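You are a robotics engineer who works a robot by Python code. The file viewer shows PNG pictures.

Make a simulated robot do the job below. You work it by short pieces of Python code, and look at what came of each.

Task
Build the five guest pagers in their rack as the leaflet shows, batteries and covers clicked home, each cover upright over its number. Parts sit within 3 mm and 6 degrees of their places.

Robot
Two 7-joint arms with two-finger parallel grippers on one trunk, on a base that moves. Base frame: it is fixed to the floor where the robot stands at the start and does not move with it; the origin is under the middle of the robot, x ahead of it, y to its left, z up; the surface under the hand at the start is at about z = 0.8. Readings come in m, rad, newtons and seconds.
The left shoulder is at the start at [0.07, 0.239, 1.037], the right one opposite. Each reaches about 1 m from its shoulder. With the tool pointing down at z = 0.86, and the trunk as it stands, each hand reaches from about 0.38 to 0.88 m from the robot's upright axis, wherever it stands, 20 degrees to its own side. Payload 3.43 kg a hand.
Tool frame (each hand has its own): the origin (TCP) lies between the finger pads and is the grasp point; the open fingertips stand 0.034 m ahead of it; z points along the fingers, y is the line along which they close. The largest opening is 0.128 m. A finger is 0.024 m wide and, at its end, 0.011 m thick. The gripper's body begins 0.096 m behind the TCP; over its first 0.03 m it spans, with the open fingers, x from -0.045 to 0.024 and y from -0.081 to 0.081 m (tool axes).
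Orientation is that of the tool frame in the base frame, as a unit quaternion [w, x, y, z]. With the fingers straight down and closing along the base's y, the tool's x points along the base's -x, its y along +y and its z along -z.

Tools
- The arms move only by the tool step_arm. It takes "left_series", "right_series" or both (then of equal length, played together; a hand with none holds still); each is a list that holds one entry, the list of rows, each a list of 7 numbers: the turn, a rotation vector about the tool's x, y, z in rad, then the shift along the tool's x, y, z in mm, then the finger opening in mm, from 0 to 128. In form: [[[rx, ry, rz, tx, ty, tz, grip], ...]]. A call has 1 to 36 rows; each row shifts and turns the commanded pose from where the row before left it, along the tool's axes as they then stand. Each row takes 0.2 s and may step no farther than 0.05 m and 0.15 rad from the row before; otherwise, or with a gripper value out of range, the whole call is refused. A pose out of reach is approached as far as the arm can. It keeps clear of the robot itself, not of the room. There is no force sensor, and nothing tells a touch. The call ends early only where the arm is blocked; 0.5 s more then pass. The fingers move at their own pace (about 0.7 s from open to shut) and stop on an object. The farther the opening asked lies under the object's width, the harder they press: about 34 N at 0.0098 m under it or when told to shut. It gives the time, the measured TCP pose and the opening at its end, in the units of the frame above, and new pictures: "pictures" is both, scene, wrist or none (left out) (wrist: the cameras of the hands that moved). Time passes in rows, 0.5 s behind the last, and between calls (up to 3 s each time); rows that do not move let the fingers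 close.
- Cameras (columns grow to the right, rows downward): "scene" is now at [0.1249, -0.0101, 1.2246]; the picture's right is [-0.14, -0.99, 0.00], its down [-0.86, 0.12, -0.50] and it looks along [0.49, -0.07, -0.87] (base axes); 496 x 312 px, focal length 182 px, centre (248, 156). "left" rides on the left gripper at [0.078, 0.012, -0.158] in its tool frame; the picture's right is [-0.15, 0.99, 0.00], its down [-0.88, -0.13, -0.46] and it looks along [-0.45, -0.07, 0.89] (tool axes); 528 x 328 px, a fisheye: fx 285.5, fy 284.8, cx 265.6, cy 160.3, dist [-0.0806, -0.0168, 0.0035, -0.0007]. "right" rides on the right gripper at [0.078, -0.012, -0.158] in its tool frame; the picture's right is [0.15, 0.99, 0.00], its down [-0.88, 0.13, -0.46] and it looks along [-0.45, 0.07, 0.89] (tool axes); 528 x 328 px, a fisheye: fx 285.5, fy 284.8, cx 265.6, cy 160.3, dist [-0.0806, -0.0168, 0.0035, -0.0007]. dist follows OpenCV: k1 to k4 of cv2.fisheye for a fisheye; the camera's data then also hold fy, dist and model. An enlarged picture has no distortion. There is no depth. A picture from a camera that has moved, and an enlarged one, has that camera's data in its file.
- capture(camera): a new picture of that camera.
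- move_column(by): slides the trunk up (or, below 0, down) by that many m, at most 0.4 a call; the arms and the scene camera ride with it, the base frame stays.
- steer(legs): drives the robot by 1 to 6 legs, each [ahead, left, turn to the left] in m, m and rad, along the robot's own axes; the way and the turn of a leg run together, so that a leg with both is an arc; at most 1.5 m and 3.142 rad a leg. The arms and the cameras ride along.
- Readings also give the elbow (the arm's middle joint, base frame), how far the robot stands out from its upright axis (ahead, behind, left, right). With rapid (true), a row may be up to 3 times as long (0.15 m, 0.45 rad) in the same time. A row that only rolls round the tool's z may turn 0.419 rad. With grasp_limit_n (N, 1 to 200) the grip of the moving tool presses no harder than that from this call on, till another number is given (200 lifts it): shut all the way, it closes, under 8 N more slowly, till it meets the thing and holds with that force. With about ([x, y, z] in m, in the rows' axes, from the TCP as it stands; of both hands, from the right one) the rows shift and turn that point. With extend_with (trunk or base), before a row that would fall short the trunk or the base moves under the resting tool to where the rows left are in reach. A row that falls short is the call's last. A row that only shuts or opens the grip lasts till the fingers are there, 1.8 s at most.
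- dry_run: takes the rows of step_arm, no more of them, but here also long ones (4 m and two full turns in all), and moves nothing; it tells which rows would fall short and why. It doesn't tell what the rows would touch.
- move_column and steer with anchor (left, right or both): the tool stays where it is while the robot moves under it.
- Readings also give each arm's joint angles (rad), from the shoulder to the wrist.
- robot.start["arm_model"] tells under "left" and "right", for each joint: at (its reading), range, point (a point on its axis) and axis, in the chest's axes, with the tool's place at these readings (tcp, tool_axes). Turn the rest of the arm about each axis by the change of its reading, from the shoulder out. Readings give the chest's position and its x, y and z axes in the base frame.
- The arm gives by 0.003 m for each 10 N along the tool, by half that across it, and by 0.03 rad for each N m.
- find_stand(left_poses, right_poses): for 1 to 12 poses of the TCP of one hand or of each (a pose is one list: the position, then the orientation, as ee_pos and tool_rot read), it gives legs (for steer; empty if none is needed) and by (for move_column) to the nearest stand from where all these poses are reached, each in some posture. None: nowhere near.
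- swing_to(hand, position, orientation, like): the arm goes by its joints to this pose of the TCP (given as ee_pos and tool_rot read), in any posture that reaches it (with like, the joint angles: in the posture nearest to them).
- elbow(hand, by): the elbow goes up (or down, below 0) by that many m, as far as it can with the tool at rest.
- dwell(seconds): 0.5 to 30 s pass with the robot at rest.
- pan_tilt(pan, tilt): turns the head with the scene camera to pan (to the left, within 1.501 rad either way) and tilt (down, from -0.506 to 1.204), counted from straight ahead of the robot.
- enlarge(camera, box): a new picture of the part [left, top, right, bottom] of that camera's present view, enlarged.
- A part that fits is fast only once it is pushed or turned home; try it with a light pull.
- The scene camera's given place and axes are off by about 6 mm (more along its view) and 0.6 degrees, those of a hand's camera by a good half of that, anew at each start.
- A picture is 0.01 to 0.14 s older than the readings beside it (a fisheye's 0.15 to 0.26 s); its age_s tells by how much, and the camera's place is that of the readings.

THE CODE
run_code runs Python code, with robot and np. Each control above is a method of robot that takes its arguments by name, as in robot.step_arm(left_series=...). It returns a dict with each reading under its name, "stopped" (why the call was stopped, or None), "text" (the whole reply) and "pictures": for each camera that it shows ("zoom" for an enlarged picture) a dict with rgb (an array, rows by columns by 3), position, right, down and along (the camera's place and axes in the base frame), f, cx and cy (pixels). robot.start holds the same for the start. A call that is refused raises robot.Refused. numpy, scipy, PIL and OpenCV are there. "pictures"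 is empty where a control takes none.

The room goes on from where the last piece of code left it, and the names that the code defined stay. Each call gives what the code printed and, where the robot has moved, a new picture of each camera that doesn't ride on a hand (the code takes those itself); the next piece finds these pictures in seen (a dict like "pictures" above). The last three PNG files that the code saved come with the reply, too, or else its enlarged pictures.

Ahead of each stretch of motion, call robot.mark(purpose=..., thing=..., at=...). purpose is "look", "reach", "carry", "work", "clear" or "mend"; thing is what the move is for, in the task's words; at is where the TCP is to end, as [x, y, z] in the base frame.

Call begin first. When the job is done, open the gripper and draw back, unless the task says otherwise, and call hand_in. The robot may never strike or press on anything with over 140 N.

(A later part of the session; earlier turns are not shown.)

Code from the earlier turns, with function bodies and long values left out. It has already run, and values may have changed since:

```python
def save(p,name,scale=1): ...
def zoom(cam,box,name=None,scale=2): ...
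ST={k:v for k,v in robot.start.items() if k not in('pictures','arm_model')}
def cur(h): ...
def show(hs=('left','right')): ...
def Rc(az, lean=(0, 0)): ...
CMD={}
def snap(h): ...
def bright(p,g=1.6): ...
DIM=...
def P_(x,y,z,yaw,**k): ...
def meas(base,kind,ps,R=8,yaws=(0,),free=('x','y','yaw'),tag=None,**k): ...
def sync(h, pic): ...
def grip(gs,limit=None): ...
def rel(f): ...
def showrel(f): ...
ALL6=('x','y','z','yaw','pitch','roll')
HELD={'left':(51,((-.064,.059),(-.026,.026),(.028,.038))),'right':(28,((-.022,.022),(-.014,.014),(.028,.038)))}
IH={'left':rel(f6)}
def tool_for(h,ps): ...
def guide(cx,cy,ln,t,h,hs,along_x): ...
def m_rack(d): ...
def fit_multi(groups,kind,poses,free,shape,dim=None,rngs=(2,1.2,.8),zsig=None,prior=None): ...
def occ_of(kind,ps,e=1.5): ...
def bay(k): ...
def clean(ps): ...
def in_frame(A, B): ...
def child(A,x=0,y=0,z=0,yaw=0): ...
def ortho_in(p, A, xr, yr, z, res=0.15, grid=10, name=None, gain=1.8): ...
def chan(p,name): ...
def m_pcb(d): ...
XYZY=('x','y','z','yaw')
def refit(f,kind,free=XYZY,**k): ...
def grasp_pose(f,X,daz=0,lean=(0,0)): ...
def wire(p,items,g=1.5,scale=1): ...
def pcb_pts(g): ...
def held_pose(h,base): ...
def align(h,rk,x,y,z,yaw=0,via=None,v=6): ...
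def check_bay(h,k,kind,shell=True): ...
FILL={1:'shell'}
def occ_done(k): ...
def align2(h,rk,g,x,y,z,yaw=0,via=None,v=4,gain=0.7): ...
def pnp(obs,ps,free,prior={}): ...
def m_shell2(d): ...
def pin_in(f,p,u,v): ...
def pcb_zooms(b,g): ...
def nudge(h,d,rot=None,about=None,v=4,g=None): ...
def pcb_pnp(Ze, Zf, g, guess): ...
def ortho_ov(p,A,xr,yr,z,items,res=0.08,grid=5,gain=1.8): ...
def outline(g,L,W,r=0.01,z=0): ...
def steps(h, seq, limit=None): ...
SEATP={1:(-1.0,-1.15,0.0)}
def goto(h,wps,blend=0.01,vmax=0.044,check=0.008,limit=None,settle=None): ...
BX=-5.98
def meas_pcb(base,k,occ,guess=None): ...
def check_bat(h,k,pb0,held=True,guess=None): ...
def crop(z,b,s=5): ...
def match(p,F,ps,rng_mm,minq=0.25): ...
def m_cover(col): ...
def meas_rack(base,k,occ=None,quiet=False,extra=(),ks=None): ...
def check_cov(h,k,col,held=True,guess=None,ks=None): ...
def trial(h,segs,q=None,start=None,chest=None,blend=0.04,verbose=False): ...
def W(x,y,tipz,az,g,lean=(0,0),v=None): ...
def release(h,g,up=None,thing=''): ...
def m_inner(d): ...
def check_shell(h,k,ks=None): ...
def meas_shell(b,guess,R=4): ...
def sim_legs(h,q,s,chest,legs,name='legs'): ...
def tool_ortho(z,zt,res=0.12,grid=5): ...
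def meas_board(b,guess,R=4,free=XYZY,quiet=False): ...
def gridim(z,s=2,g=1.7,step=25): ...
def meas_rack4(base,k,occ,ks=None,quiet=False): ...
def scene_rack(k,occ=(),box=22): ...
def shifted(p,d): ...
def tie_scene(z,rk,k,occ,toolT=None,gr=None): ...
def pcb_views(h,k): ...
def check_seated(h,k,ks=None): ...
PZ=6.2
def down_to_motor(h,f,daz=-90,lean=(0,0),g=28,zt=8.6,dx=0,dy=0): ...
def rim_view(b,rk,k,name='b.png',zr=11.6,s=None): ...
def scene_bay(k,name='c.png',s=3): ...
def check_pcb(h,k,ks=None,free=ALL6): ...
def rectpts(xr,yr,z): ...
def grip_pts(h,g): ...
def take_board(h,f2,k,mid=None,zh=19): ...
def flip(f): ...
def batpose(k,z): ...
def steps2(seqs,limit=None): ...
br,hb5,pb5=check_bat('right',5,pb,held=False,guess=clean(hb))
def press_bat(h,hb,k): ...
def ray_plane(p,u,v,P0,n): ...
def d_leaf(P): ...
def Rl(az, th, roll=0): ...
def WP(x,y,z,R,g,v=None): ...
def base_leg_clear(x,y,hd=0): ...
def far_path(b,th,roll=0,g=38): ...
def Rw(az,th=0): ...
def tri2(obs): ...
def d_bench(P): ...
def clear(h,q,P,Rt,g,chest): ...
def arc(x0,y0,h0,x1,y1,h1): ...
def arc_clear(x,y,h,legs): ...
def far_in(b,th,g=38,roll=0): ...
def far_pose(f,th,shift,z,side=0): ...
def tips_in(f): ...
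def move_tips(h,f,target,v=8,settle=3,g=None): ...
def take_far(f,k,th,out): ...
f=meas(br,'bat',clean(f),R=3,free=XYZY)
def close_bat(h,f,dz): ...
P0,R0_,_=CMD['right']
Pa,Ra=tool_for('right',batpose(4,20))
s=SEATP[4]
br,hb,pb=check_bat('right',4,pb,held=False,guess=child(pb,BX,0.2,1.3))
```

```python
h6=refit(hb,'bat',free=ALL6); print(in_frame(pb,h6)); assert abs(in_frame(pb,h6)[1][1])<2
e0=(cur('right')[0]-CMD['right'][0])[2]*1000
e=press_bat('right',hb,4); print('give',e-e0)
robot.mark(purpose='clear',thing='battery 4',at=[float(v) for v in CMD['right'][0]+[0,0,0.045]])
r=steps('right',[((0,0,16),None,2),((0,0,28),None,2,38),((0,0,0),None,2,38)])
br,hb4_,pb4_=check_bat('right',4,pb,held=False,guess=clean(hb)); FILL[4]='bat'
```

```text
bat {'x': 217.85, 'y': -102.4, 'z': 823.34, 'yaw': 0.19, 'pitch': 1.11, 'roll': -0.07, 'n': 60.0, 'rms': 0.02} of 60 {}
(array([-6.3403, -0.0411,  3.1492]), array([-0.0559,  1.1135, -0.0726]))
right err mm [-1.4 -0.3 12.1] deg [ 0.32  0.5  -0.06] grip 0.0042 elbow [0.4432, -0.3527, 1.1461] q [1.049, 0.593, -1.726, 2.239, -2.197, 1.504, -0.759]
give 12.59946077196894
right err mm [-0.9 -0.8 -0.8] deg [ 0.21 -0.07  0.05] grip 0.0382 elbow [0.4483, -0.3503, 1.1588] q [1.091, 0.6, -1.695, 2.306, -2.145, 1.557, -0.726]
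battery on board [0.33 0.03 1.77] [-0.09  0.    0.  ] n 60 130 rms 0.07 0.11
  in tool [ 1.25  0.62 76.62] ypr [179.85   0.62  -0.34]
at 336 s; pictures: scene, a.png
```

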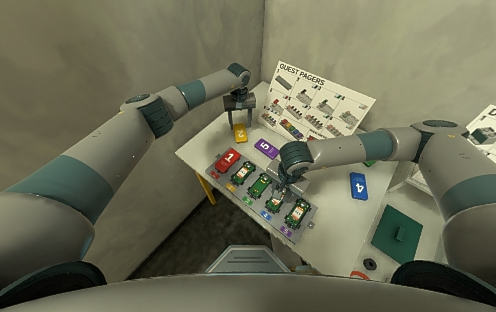

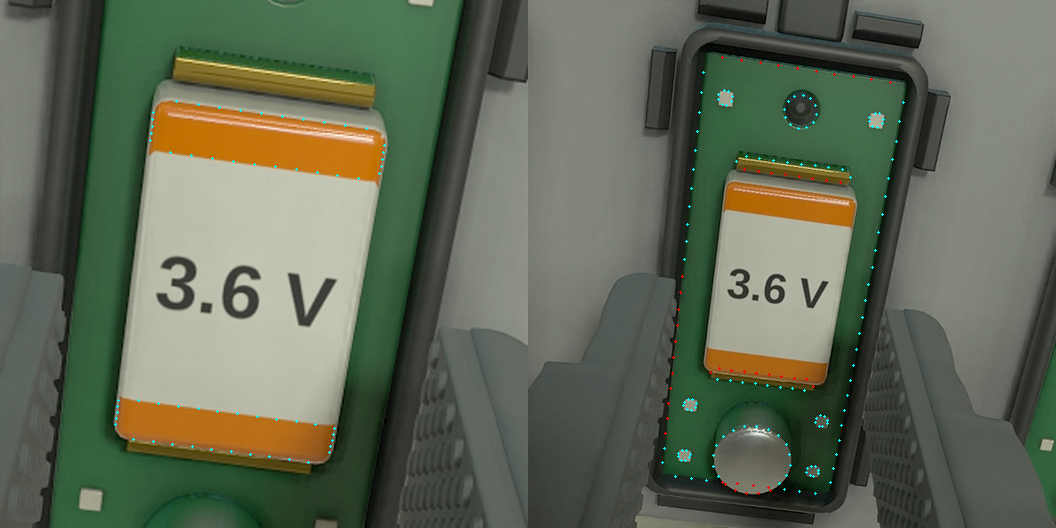

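```python
print('battery 5 from this side:'); _=check_bat('right',5,clean(pb5),held=False,guess=clean(hb5))
FB2=(755.8,-112.0,74.4); th=31
w_in=[W(250,-130,885,170,38),WP(480,-280,885,Rl(115,-10),38),WP(640,-270,868,Rl(76,-18),38),WP(728,-245,852,Rl(74.4,-24),38),WP(750,-135,832,Rl(74.4,-th),38,18)]
q,s=trial('right',[('in',w_in),('down',[WP(757,-108,808,Rl(74.4,-th),38)]),('out',[WP(755,-114,812,Rl(74.4,-th),28),WP(735,-200,812,Rl(74.4,-th),28),WP(728,-246,809,Rl(74.4,-th),28)]),
  ('upright',[WP(727,-250,804,Rl(74.4,0),38)]),('bay3',[W(722,-256,850,74.4,28),W(640,-275,870,85,28),W(480,-260,880,125,28),W(240,-30,860,178,28),W(217,-14,828,180,28)])],blend=0.025)
```

```text
battery 5 from this side:
battery on board [ 0.13 -0.15  2.48] [-0.52  0.    0.  ] n 60 140 rms 0.07 0.15
  in tool [  2.14 -88.47  75.63] ypr [179.25   0.61  -0.35]
in: right 23 rows; min {'back': 30, 'left': 494, 'leafA': 32, 'leafG': 16, 'table': 149, 'bench': 48} err 0.0000 limit 0.18 end q [ 0.95  0.83 -1.14  0.91 -1.48  0.86 -0.77] sw 83 elbow [ 0.449 -0.457  1.167]
down: right 3 rows; min {'back': 23, 'left': 539, 'leafA': 17, 'leafG': 15, 'table': 125, 'bench': 99} err 0.0000 limit 0.68 end q [ 0.97  0.71 -1.13  0.71 -1.46  0.86 -0.88] sw 80 elbow [ 0.447 -0.406  1.153]
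out: right 6 rows; min {'back': 26, 'left': 552, 'leafA': 23, 'leafG': 19, 'table': 126, 'bench': 12} err 0.0000 limit 0.74 end q [ 0.78  1.01 -1.08  1.04 -1.37  0.81 -0.89] sw 90 elbow [ 0.424 -0.544  1.169]
upright: right 6 rows; min {'back': 34, 'left': 592, 'leafA': 26, 'leafG': 32, 'table': 131, 'bench': 21} err 0.0000 limit 0.75 end q [ 1.08  0.78 -1.35  0.79 -1.73  1.24 -0.62] sw 90 elbow [ 0.461 -0.424  1.189]
bay3: right 19 rows; min {'back': 35, 'left': 398, 'leafA': 30, 'leafG': -2, 'table': 167, 'bench': 108} err 0.0000 limit 0.38 end q [ 1.05  0.42 -1.65  2.   -2.12  1.52 -0.84] sw 79 elbow [ 0.42  -0.282  1.133]
at 336 s; pictures: a.png
```

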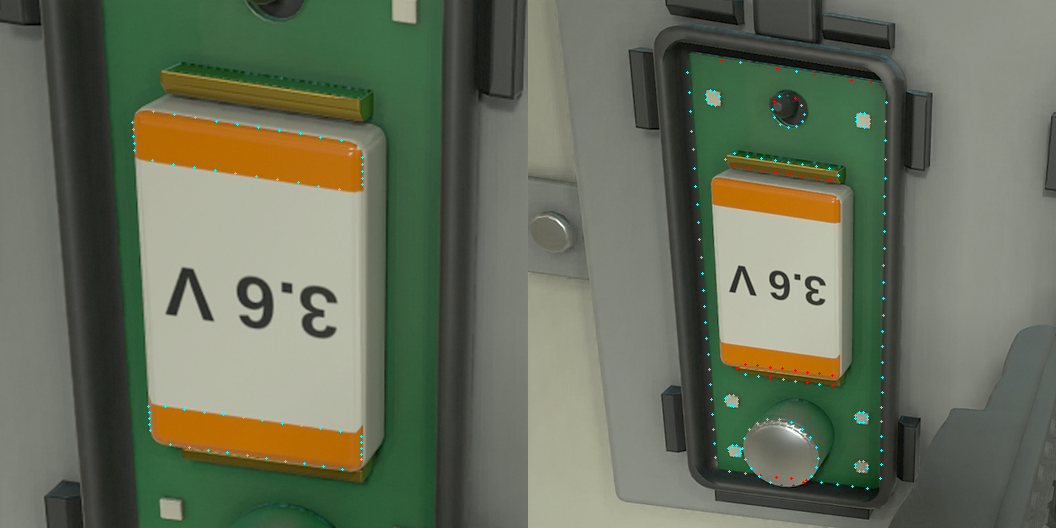

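```python
robot.mark(purpose='reach',thing='last battery, behind the leaflet',at=[0.752,-0.126,0.836])
r=goto('right',w_in,blend=0.025,settle=2)
br=snap('right'); f=meas(br,'bat',P_(*FB2[:2],799.5,FB2[2]),R=5,free=XYZY); print('tips in battery frame',tips_in(f).round(2)); f['img'].save('a.png'); zoom('scene',[335,70,435,150],'b.png'); save(bright(br,1.3),'c.png',2)
```

```text
right err mm [-2.2  1.8 -2.3] deg [ 0.08  0.24 -0.19] grip 0.0382 elbow [0.4507, -0.457, 1.1829] q [1.002, 0.855, -1.272, 0.935, -1.4, 0.803, -0.756]
bat {'x': 756.36, 'y': -114.44, 'z': 798.97, 'yaw': 74.3, 'n': 60.0, 'rms': 0.03} of 60 {}
tips in battery frame [-21.29   2.85  31.47]
at 342 s; pictures: scene, a.png, b.png, c.png
```

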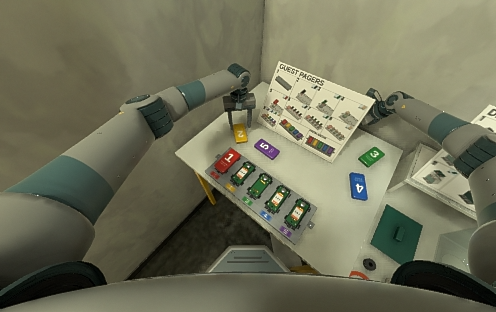

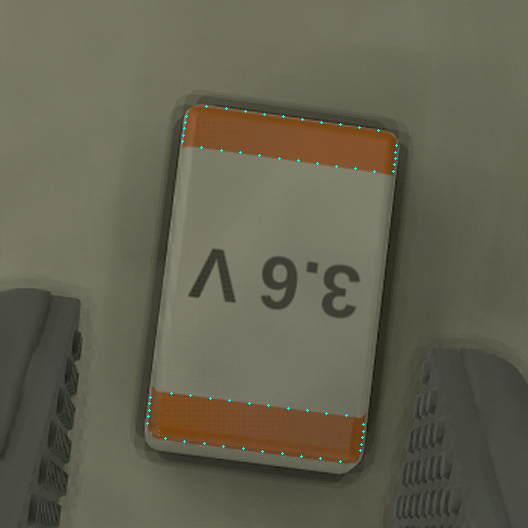

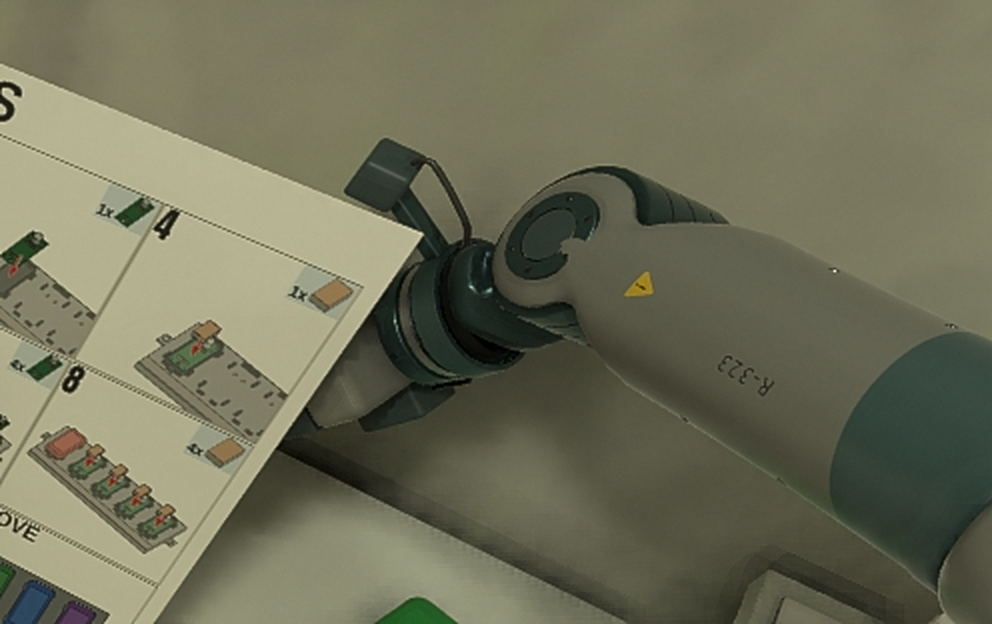

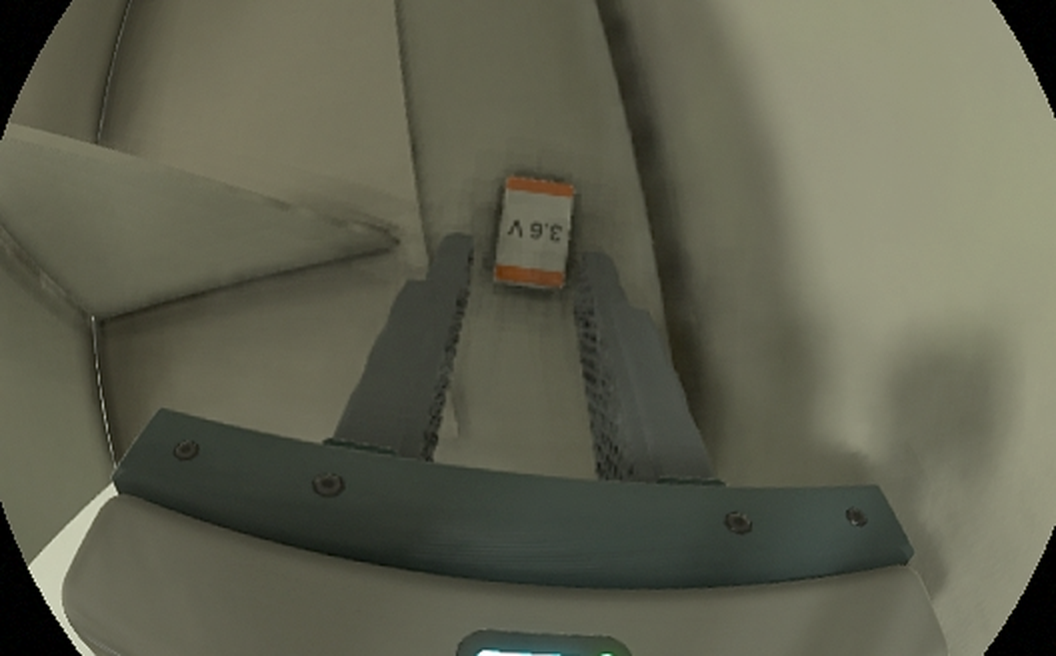

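```python
r=move_tips('right',f,(2,0.5,8.0),v=10)
br=snap('right'); f=meas(br,'bat',clean(f),R=3,free=XYZY); print('tips in battery frame',tips_in(f).round(2)); f['img'].save('a.png'); zoom('scene',[335,70,435,150],'b.png')
```

```text
right err mm [-1.8  2.6 -1.7] deg [ 0.17  0.3  -0.16] grip 0.0377 elbow [0.4498, -0.4188, 1.1648] q [1.0, 0.747, -1.251, 0.764, -1.37, 0.81, -0.855]
bat {'x': 756.91, 'y': -113.68, 'z': 799.68, 'yaw': 74.35, 'n': 60.0, 'rms': 0.03} of 60 {}
tips in battery frame [2.4  0.79 7.29]
at 343 s; pictures: scene, a.png, b.png
```

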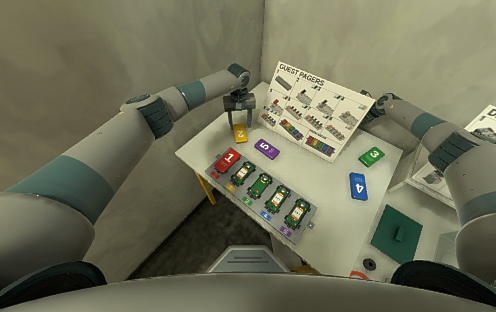

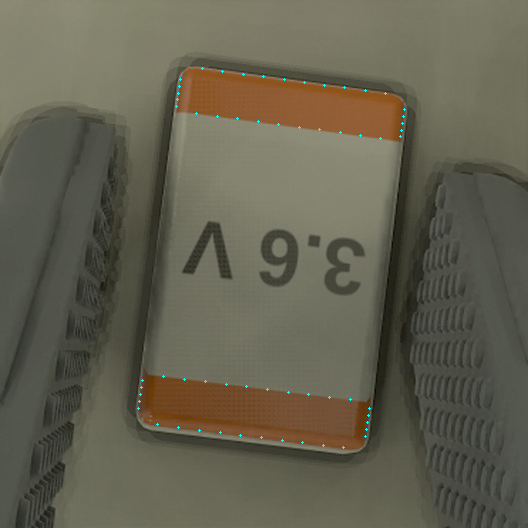

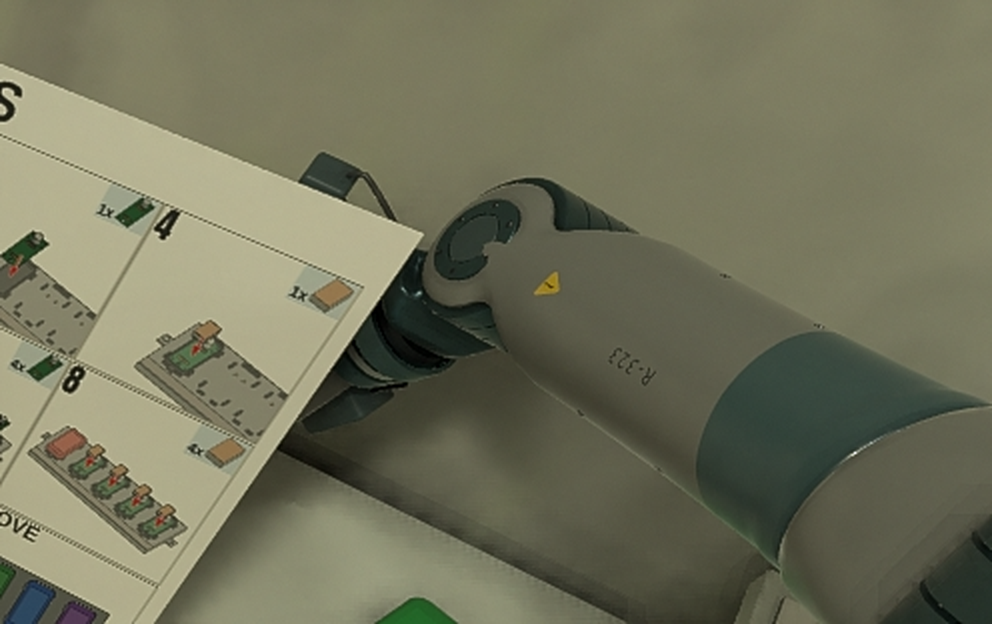

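```python
show()
print(CMD['right'][0],CMD['right'][2]); print({k:round(f[k],2) for k in ('x','y','z','yaw')}, tips_in(f))
b=snap('right'); save(b,'a.png',2)
s=robot.capture(camera='scene')['pictures']['scene']
from PIL import Image
Image.fromarray(s['rgb']).resize((992,624)).save('b.png')
```

```text
left [0.3912 0.2331 0.8901] cam az -130.1 z [-0.0008  0.0018 -1.    ] grip 0.0717 elbow [0.0507, 0.2461, 1.1815] q [1.176, 0.119, -1.375, 0.955, -1.979, 1.457, -2.135]
right [ 0.7521 -0.1275  0.836 ] cam az 74.0 z [ 0.1354  0.4982 -0.8564] grip 0.0377 elbow [0.4498, -0.4188, 1.1648] q [1.0, 0.747, -1.251, 0.764, -1.37, 0.81, -0.855]
t 343.4 base [-0.1489, -0.2462, 0.689] chest [-0.1431, -0.2471, 1.3366] out [0.814, 0.299, 0.338, 0.606]
[ 0.7539 -0.1301  0.8377] 38.0
{'x': np.float64(756.91), 'y': np.float64(-113.68), 'z': np.float64(799.68), 'yaw': np.float64(74.35)} [2.4014 0.7891 7.2881]
at 343 s; pictures: a.png, b.png
```

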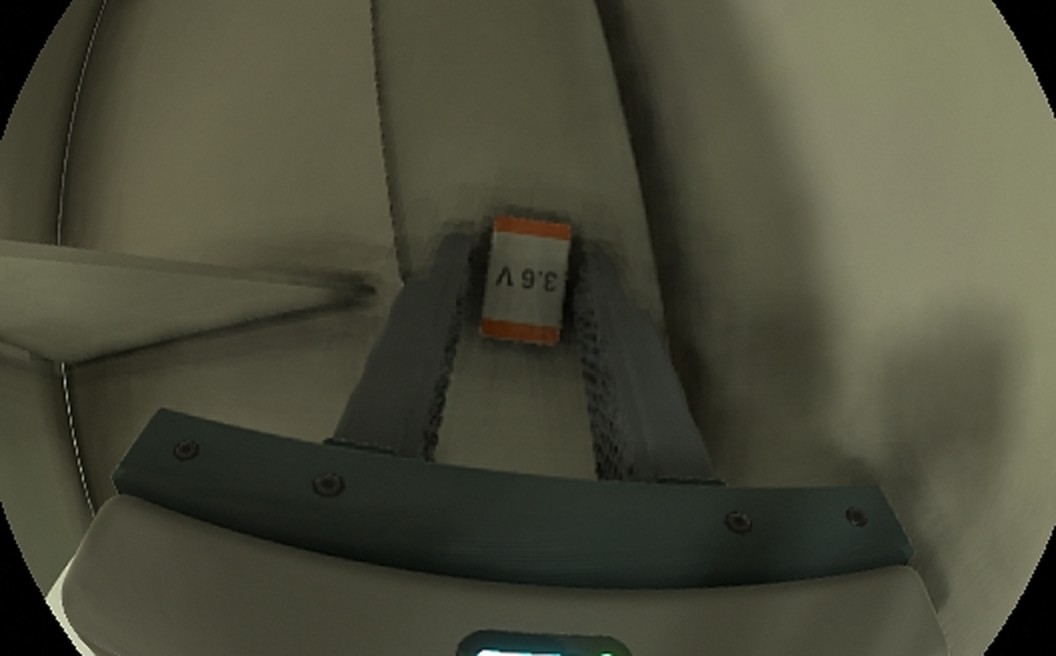

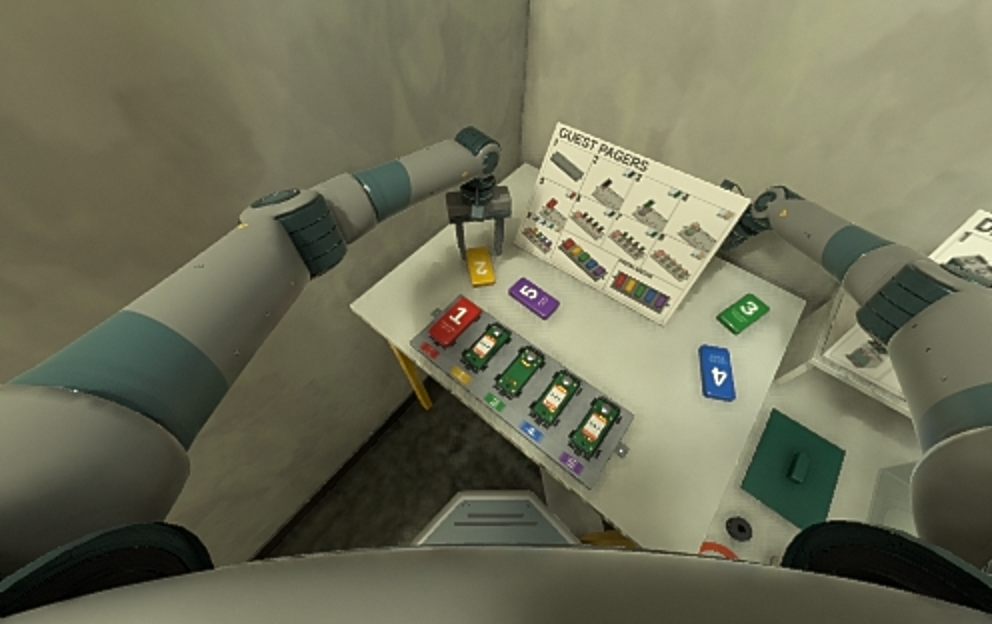

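```python
print(DIM['bat'])
P,R,g=CMD['right']
tip0=(P+R.apply([0,0,.034]))*1000; print(tip0, (cur('right')[0]+cur('right')[1].apply([0,0,.034]))*1000)
HELD['right']=(0,None)
def seg(x,y):
    return [('out',[WP(tip0[0],tip0[1]-3,tip0[2]+3,R,0,6),WP(x,y,tip0[2]+3,R,0,20),WP(x,y,tip0[2],R,0,6)]),
            ('up',[WP(x,y,806,Rl(74.4,0),38)]),
            ('exit',[WP(x,y,830,Rl(74.4,0),0),W(735,-315,860,80,0),W(640,-310,875,95,0),W(480,-260,880,125,0),W(260,-30,870,180,0),W(218,-15,850,180,0)])]
for x,y in [(738,-225),(735,-260),(735,-300)]:
    print(x,y); trial('right',seg(x,y),blend=0.01)
```

```text
{'L': 43.4, 'W': 27.4, 'H': 10, 'a': 15.95, 'e': 1.0}
[ 758.5653 -113.211   808.5309] [ 756.7031 -110.5613  806.8814]
738 -225
out: right 8 rows; min {'back': 21, 'left': 554, 'leafA': 24, 'leafG': 32, 'table': 126, 'bench': 25} err 0.0000 limit 0.75 end q [ 0.88  0.99 -1.22  1.01 -1.31  0.77 -0.89] sw 94 elbow [ 0.437 -0.525  1.177]
up: right 6 rows; min {'back': 23, 'left': 567, 'leafA': 20, 'leafG': 33, 'table': 131, 'bench': 35} err 0.0000 limit 0.62 end q [ 1.15  0.7  -1.49  0.65 -1.62  1.21 -0.67] sw 95 elbow [ 0.465 -0.384  1.198]
exit: right 20 rows; min {'back': 23, 'left': 399, 'leafA': 25, 'leafG': 12, 'table': 169, 'bench': 70} err 0.0000 limit 0.40 end q [ 1.15  0.42 -1.72  2.04 -2.06  1.47 -0.78] sw 84 elbow [ 0.435 -0.27   1.168]
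735 -260
out: right 10 rows; min {'back': 21, 'left': 554, 'leafA': 24, 'leafG': 33, 'table': 126, 'bench': -1} err 0.0000 limit 0.75 end q [ 0.84  1.05 -1.2   1.03 -1.26  0.77 -0.94] sw 96 elbow [ 0.43  -0.549  1.182]
up: right 6 rows; min {'back': 26, 'left': 602, 'leafA': 39, 'leafG': 42, 'table': 131, 'bench': 9} err 0.0000 limit 0.71 end q [ 1.13  0.79 -1.47  0.75 -1.63  1.2  -0.66] sw 96 elbow [ 0.465 -0.421  1.2  ]
exit: right 19 rows; min {'back': 26, 'left': 399, 'leafA': 43, 'leafG': 11, 'table': 169, 'bench': 70} err 0.0000 limit 0.40 end q [ 1.15  0.42 -1.71  2.04 -2.06  1.48 -0.78] sw 84 elbow [ 0.434 -0.271  1.165]
735 -300
out: right 12 rows; min {'back': 21, 'left': 554, 'leafA': 24, 'leafG': 34, 'table': 126, 'bench': -32} err 0.0000 limit 0.75 end q [ 0.79  1.1  -1.16  1.02 -1.2   0.78 -1.03] sw 98 elbow [ 0.422 -0.57   1.187]
up: right 6 rows; min {'back': 26, 'left': 642, 'leafA': 71, 'leafG': 56, 'table': 131, 'bench': -23} err 0.0000 limit 0.77 end q [ 1.1   0.86 -1.45  0.8  -1.62  1.19 -0.68] sw 97 elbow [ 0.462 -0.454  1.203]
exit: right 18 rows; min {'back': 26, 'left': 399, 'leafA': 74, 'leafG': 12, 'table': 170, 'bench': 70} err 0.0000 limit 0.40 end q [ 1.14  0.42 -1.7   2.04 -2.06  1.49 -0.79] sw 83 elbow [ 0.433 -0.273  1.162]
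at 343 s; pictures: none, as the robot has not moved
```

```python
robot.mark(purpose='reach',thing='last battery (behind the leaflet)',at=[float(v) for v in CMD['right'][0]])
r=grip({'right':0},limit=20)
b=snap('right'); hB=meas(b,'bat',clean(f),R=2,free=XYZY); showrel(hB); hB['img'].save('b.png'); print(tips_in(hB))
show(('right',))
```

```text
right grip 0.0269
bat {'x': 757.13, 'y': -114.34, 'z': 800.01, 'yaw': 74.36, 'n': 50.0, 'rms': 0.02} of 50 {}
  in tool [-5.73  0.06 38.45] ypr [-0.02 31.01 -0.35]
[2.6205 0.0178 6.762 ]
right [ 0.7526 -0.1278  0.836 ] cam az 74.2 z [ 0.1332  0.4975 -0.8572] grip 0.0269 elbow [0.4479, -0.4172, 1.166] q [1.0, 0.744, -1.248, 0.754, -1.367, 0.815, -0.864]
t 344.2 base [-0.1489, -0.2462, 0.689] chest [-0.1433, -0.2472, 1.3367] out [0.811, 0.299, 0.338, 0.605]
at 344 s; pictures: scene, b.png
```

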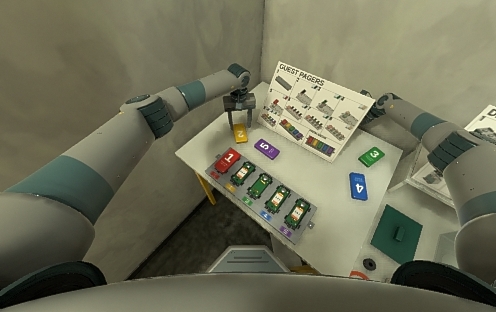

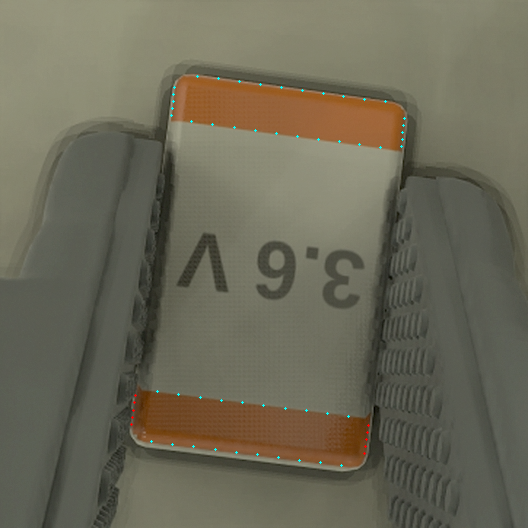

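```python
IH['right']=rel(hB)
P,R,g=CMD['right']; tip0=(P+R.apply([0,0,.034]))*1000
robot.mark(purpose='carry',thing='last battery, out from behind the leaflet',at=[0.733,-0.240,0.836])
r=goto('right',[WP(tip0[0],tip0[1]-3,tip0[2]+4,R,0,6),WP(738,-225,tip0[2]+4,R,0,18),WP(738,-226,tip0[2]+1,R,0,4)],blend=0.004,settle=2)
b=snap('right'); hB2=meas(b,'bat',held_pose('right',b),R=3,free=XYZY); showrel(hB2); hB2['img'].save('b.png'); print(tips_in(hB2)); save(b,'a.png',2)
show(('right',))
```

```text
right err mm [ 0.   1.6 -2.3] deg [ 0.1   0.39 -0.14] grip 0.0269 elbow [0.4351, -0.524, 1.1792] q [0.869, 0.99, -1.206, 1.002, -1.304, 0.775, -0.895]
bat {'x': 736.93, 'y': -227.33, 'z': 800.45, 'yaw': 74.24, 'pitch': -0.06, 'roll': 0.07, 'n': 50.0, 'rms': 0.02} of 50 {}
  in tool [-5.81  0.03 38.79] ypr [-0.04 31.01 -0.36]
[ 2.5116 -0.0076  7.096 ]
right [ 0.7333 -0.2413  0.8364] cam az 74.0 z [ 0.1339  0.4972 -0.8572] grip 0.0269 elbow [0.4351, -0.524, 1.1792] q [0.869, 0.99, -1.206, 1.002, -1.304, 0.775, -0.895]
t 346.4 base [-0.1489, -0.2462, 0.689] chest [-0.1431, -0.2477, 1.3366] out [0.778, 0.299, 0.337, 0.681]
at 346 s; pictures: scene, b.png, a.png
```

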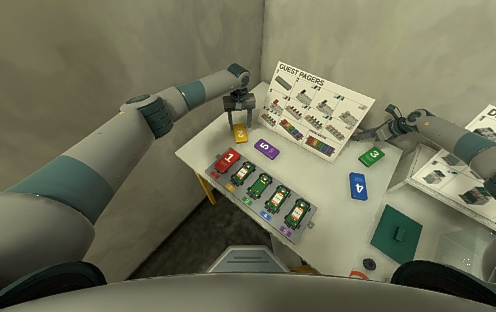

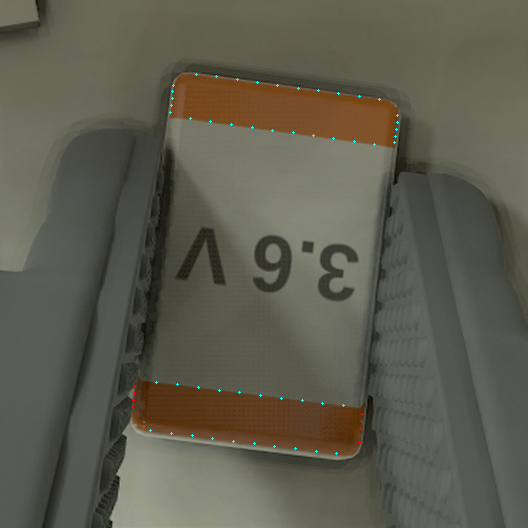

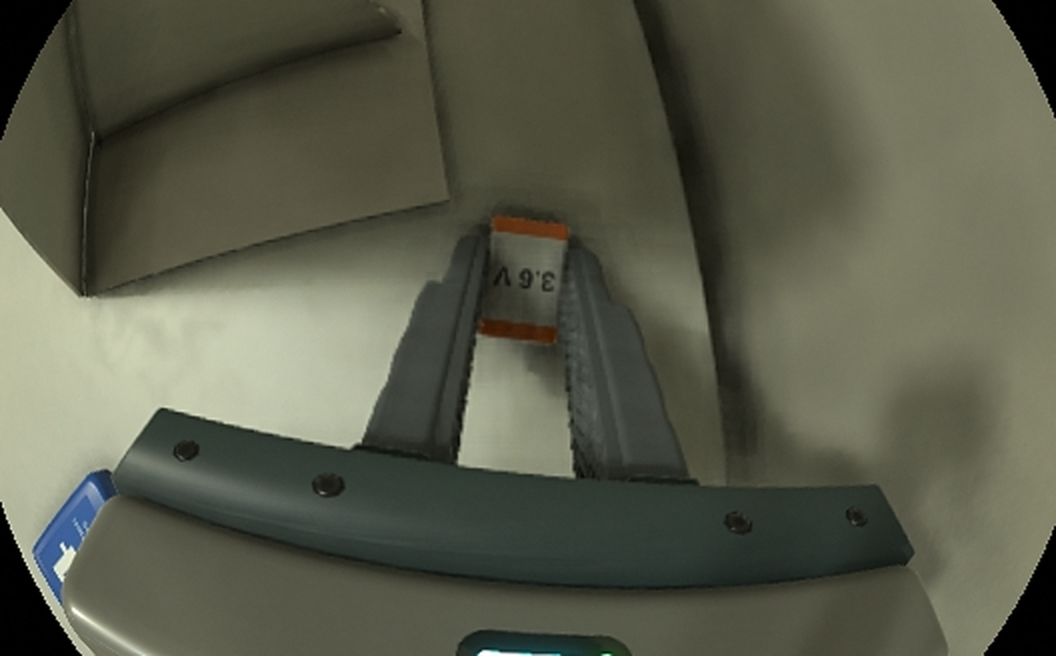

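```python
Ru=Rl(74.2,0)
w=[WP(737.2,-228.5,807.5,Ru,38)]
trial('right',[('up',w)],blend=0.004)
robot.mark(purpose='reach',thing='last battery, upright grip',at=[float(v) for v in w[0][0]])
grip({'right':38}); HELD['right']=(0,None)
P,R,g=CMD['right']; tip0=(P+R.apply([0,0,.034]))*1000
wps=[WP(tip0[0]+(737.2-tip0[0])*k/4,tip0[1]+(-228.5-tip0[1])*k/4,tip0[2]+(807.5-tip0[2])*k/4+(1.5 if k<4 else 0),Rl(74.3,-31*(1-k/4)),38) for k in range(1,5)]
r=goto('right',wps,blend=0.002,settle=2)
b=snap('right'); f=meas(b,'bat',clean(hB2),R=4,free=XYZY); showrel(f); f['img'].save('b.png'); print(tips_in(f)); save(b,'a.png',2)
show(('right',))
```

```text
up: right 6 rows; min {'back': 23, 'left': 571, 'leafA': 21, 'leafG': 33, 'table': 132, 'bench': 33} err 0.0000 limit 0.69 end q [ 1.15  0.74 -1.48  0.72 -1.64  1.21 -0.62] sw 95 elbow [ 0.468 -0.399  1.199]
right grip 0.0378
right err mm [-0.6  2.1 -1.6] deg [0.34 0.12 0.01] grip 0.0378 elbow [0.4686, -0.398, 1.2029] q [1.164, 0.738, -1.522, 0.721, -1.593, 1.19, -0.63]
bat {'x': 736.65, 'y': -229.37, 'z': 799.81, 'yaw': 74.28, 'pitch': -0.06, 'roll': 0.07, 'n': 60.0, 'rms': 0.03} of 60 {}
  in tool [-2.07  0.18 39.83] ypr [ 0.01  0.23 -0.15]
[2.0447 0.1651 5.8346]
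right [ 0.7366 -0.2264  0.8399] cam az 74.3 z [-0.002  0.006 -1.   ] grip 0.0378 elbow [0.4686, -0.398, 1.2029] q [1.164, 0.738, -1.522, 0.721, -1.593, 1.19, -0.63]
t 348.7 base [-0.1489, -0.2462, 0.689] chest [-0.1415, -0.2488, 1.3369] out [0.779, 0.299, 0.338, 0.61]
at 349 s; pictures: scene, b.png, a.png
```

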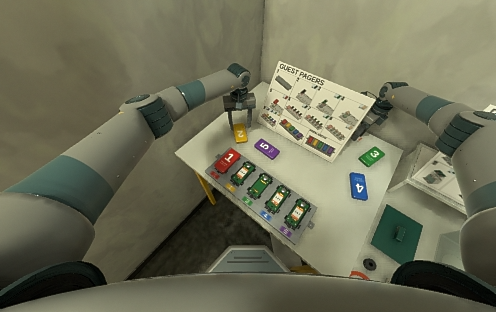

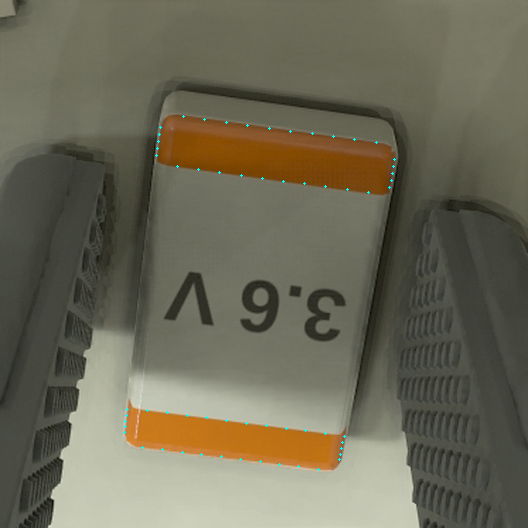

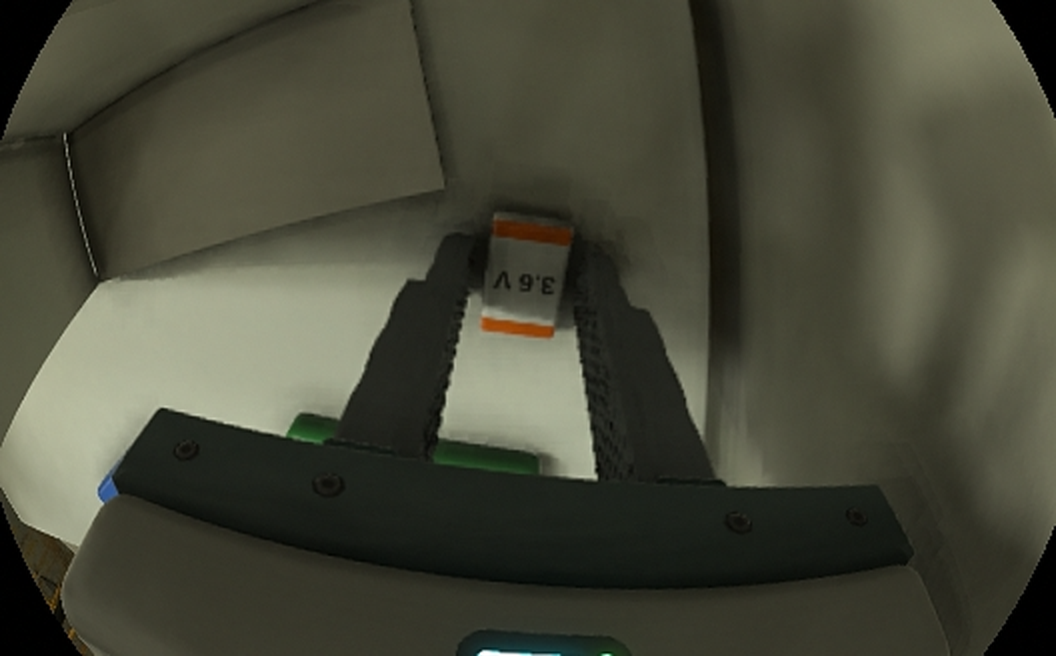

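```python
hB=close_bat('right',f,-1.9)
Pt,Rt=tool_for('right',batpose(3,20)); print(Pt, np.degrees(np.arctan2(Rt.as_matrix()[1,0],Rt.as_matrix()[0,0])))
Ph,_=tool_for('right',batpose(3,40))
P,R,g=CMD['right']
wps=[(P+[0,-0.002,0.02],R,0,15),W(735,-320,860,78,0),W(640,-315,875,90,0),W(480,-265,880,125,0),(Ph+[0.02,-0.015,0.0],Rt,0,None),(Pt,Rt,0,15)]
trial('right',[('carry',wps)],blend=0.04)
```

```text
right err mm [-0.7  1.6 -1.3] deg [0.27 0.21 0.01] grip 0.027 elbow [0.4631, -0.3962, 1.2059] q [1.162, 0.733, -1.522, 0.712, -1.593, 1.19, -0.635]
bat {'x': 736.7, 'y': -229.67, 'z': 799.89, 'yaw': 74.24, 'pitch': -0.06, 'roll': 0.07, 'n': 52.0, 'rms': 0.02} of 52 {}
  in tool [-1.74  0.08 38.91] ypr [-0.06  0.1  -0.19]
[ 0.2157 -0.0151  0.8796] 179.456159101357
carry: right 22 rows; min {'back': 23, 'left': 398, 'leafA': 26, 'leafG': 16, 'table': 166, 'bench': 73} err 0.0000 limit 0.36 end q [ 1.17  0.41 -1.75  2.05 -2.05  1.46 -0.75] sw 86 elbow [ 0.437 -0.265  1.172]
at 350 s; pictures: scene, b.png
```

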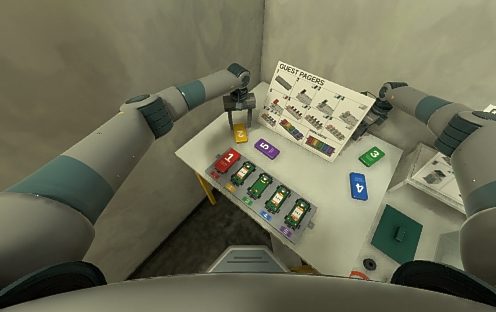

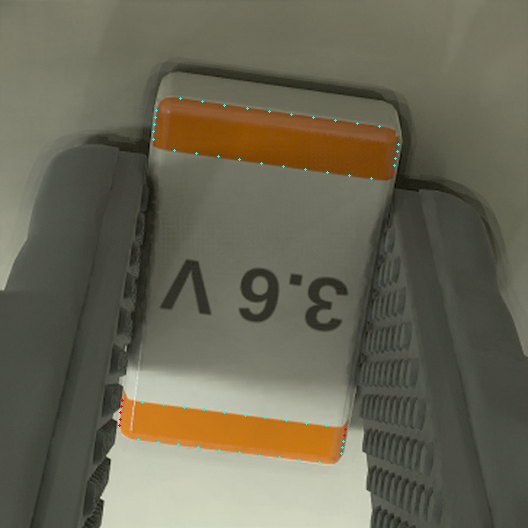

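```python
wps=[(P+[0,-0.004,0.02],R,0,15),W(735,-328,860,78,0),W(640,-325,875,88,0),W(480,-270,880,125,0),(Ph+[0.02,-0.015,0.0],Rt,0,None),(Pt,Rt,0,15)]
trial('right',[('carry',wps)],blend=0.04)
robot.mark(purpose='carry',thing='battery for pager 3',at=[float(v) for v in Pt])
r=goto('right',wps,blend=0.04,vmax=0.038)
pb0=child(bay(3),*SEATP[3][:2],PZ,SEATP[3][2])
b,hb,pb=check_bat('right',3,pb0); save(b,'b.png',2)
```

```text
carry: right 22 rows; min {'back': 23, 'left': 398, 'leafA': 27, 'leafG': 25, 'table': 166, 'bench': 67} err 0.0000 limit 0.35 end q [ 1.17  0.41 -1.75  2.05 -2.05  1.46 -0.75] sw 85 elbow [ 0.437 -0.265  1.171]
right err mm [-0.6 -1.1 -1.1] deg [ 0.3  -0.11 -0.14] grip 0.027 elbow [0.4336, -0.2697, 1.171] q [1.154, 0.414, -1.742, 2.051, -2.073, 1.461, -0.744]
battery on board [-0.76 -1.34 20.35] [ 0.08 -0.15  0.28] n 52 91 rms 0.06 0.11
  in tool [-1.64  0.11 38.74] ypr [179.97  -0.1    0.19]
at 356 s; pictures: scene, a.png, b.png
```

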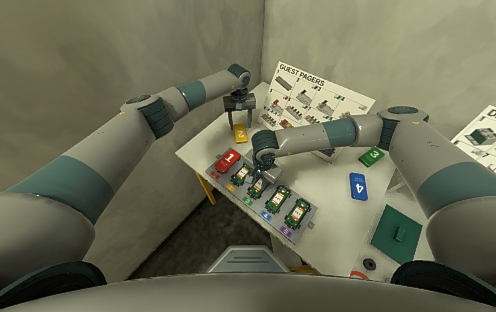

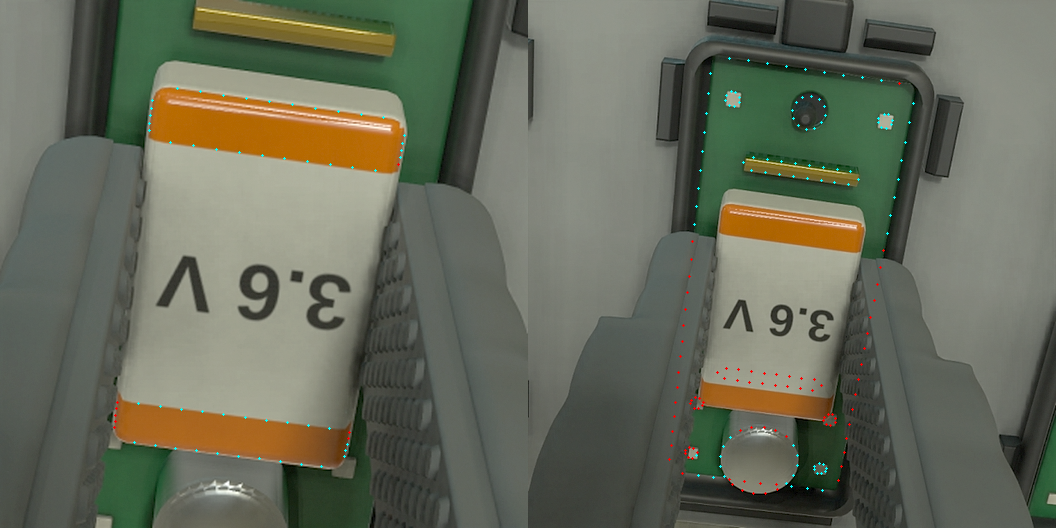

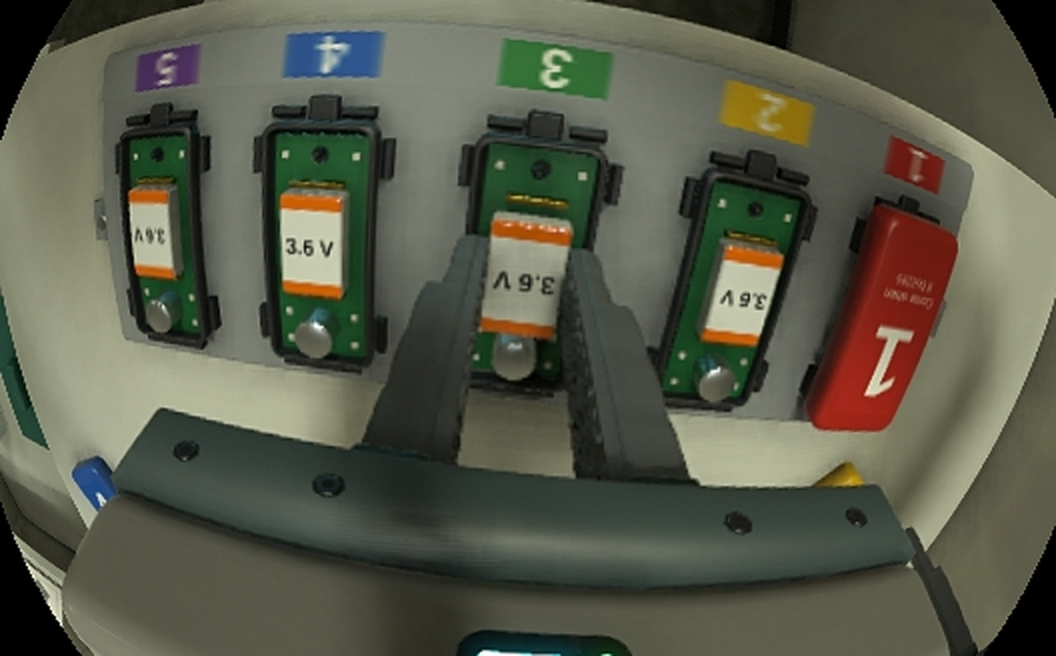

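```python
s=robot.capture(camera='scene')['pictures']['scene']
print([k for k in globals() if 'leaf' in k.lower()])
import glob,os
print(sorted(glob.glob('*.png'),key=os.path.getmtime)[-60:])
z=robot.enlarge(camera='scene',box=[300,85,372,140])['pictures']['zoom']; Image.fromarray(z['rgb']).resize((z['rgb'].shape[1]*2,z['rgb'].shape[0]*2),Image.LANCZOS).save('c.png')
z=robot.enlarge(camera='scene',box=[258,60,330,125])['pictures']['zoom']; Image.fromarray(z['rgb']).resize((z['rgb'].shape[1]*2,z['rgb'].shape[0]*2),Image.LANCZOS).save('b.png')
```

```text
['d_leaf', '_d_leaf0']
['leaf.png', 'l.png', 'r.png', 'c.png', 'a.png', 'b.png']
at 356 s; pictures: c.png, b.png
```

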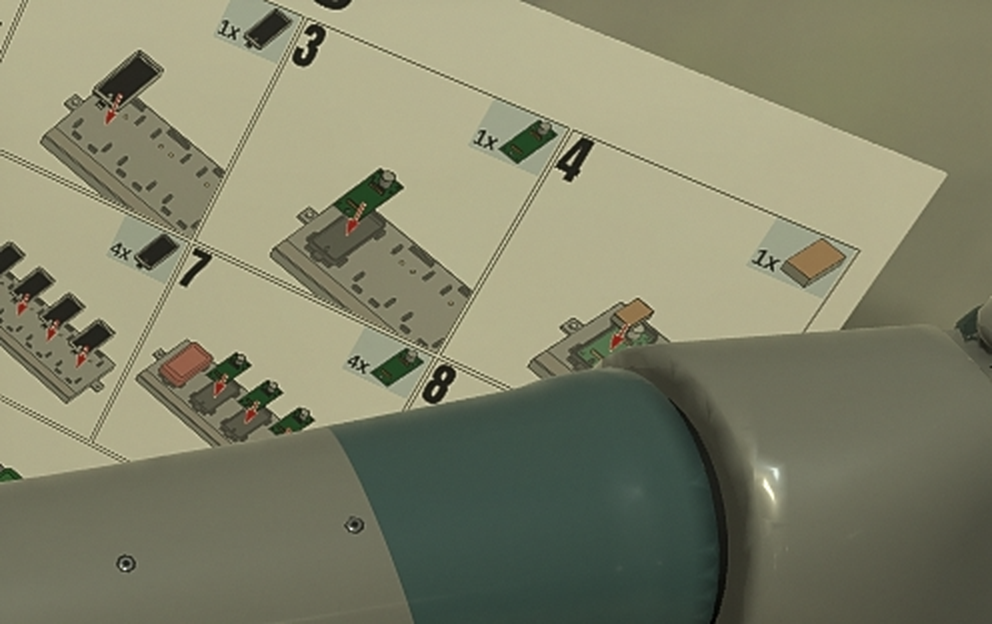

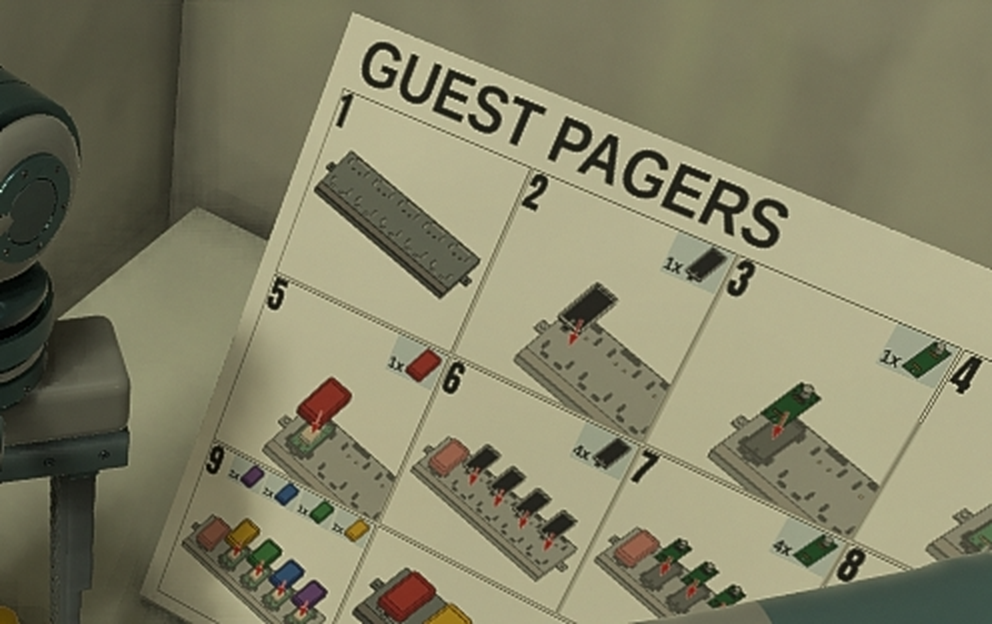

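```python
r=steps('right',[((0.8,1.6,-11.3),(0,0,-0.1),3),((0,0,0),None,2)])
b,hb,pb=check_bat('right',3,pb)
```

```text
right err mm [-1.8 -0.5 -1.4] deg [ 0.3  -0.11 -0.04] grip 0.027 elbow [0.4282, -0.2703, 1.1641] q [1.138, 0.408, -1.752, 2.025, -2.093, 1.445, -0.757]
battery on board [0.08 0.81 8.53] [ 0.13 -0.03  0.32] n 51 104 rms 0.07 0.10
  in tool [-1.59  0.11 38.58] ypr [179.99  -0.1    0.19]
at 357 s; pictures: scene, a.png
```

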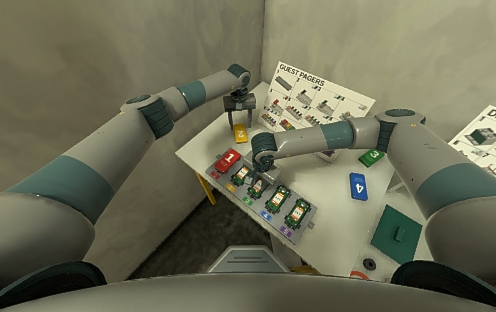

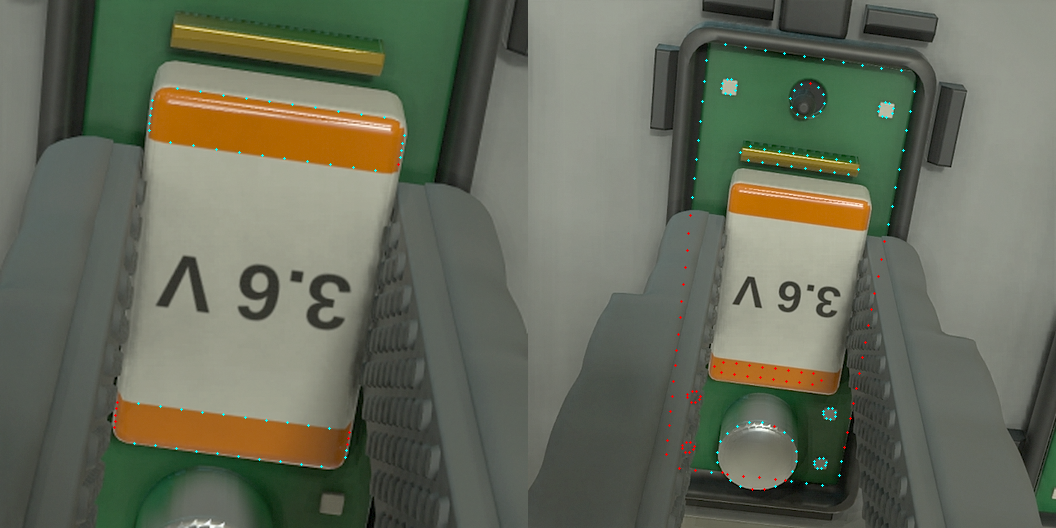

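```python
r=steps('right',[((0.0,-0.7,-6.3),None,3),((0,0,0),None,2)])
b,hb,pb=check_bat('right',3,pb)
```

```text
right err mm [-1.  -0.4 -0.9] deg [ 0.3  -0.11 -0.04] grip 0.027 elbow [0.4285, -0.2705, 1.163] q [1.131, 0.408, -1.756, 2.014, -2.101, 1.438, -0.761]
battery on board [0.18 0.49 2.04] [ 0.1  -0.08  0.29] n 52 91 rms 0.05 0.10
  in tool [-1.7   0.1  38.89] ypr [179.97  -0.1    0.19]
at 358 s; pictures: scene, a.png
```

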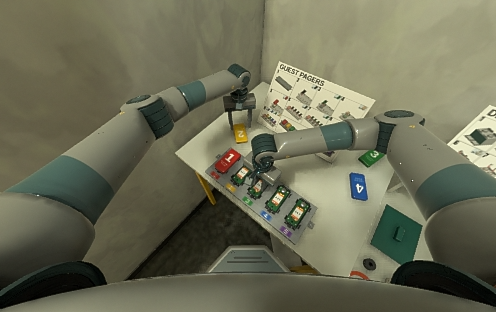

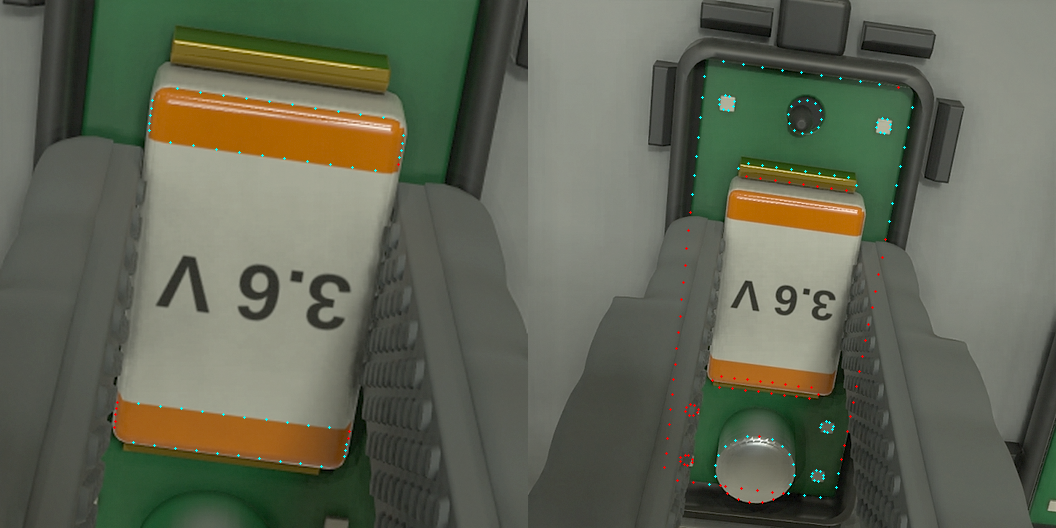

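```python
release('right',34,thing='battery 3')
b,hb,pb=check_bat('right',3,pb,held=False,guess=clean(hb))
```

```text
right grip 0.0362
battery on board [0.03 0.67 1.92] [ 0.02 -0.08  0.29] n 57 119 rms 0.08 0.09
  in tool [-2.07 -0.01 39.32] ypr [179.76   0.05   0.35]
at 359 s; pictures: scene, a.png
```

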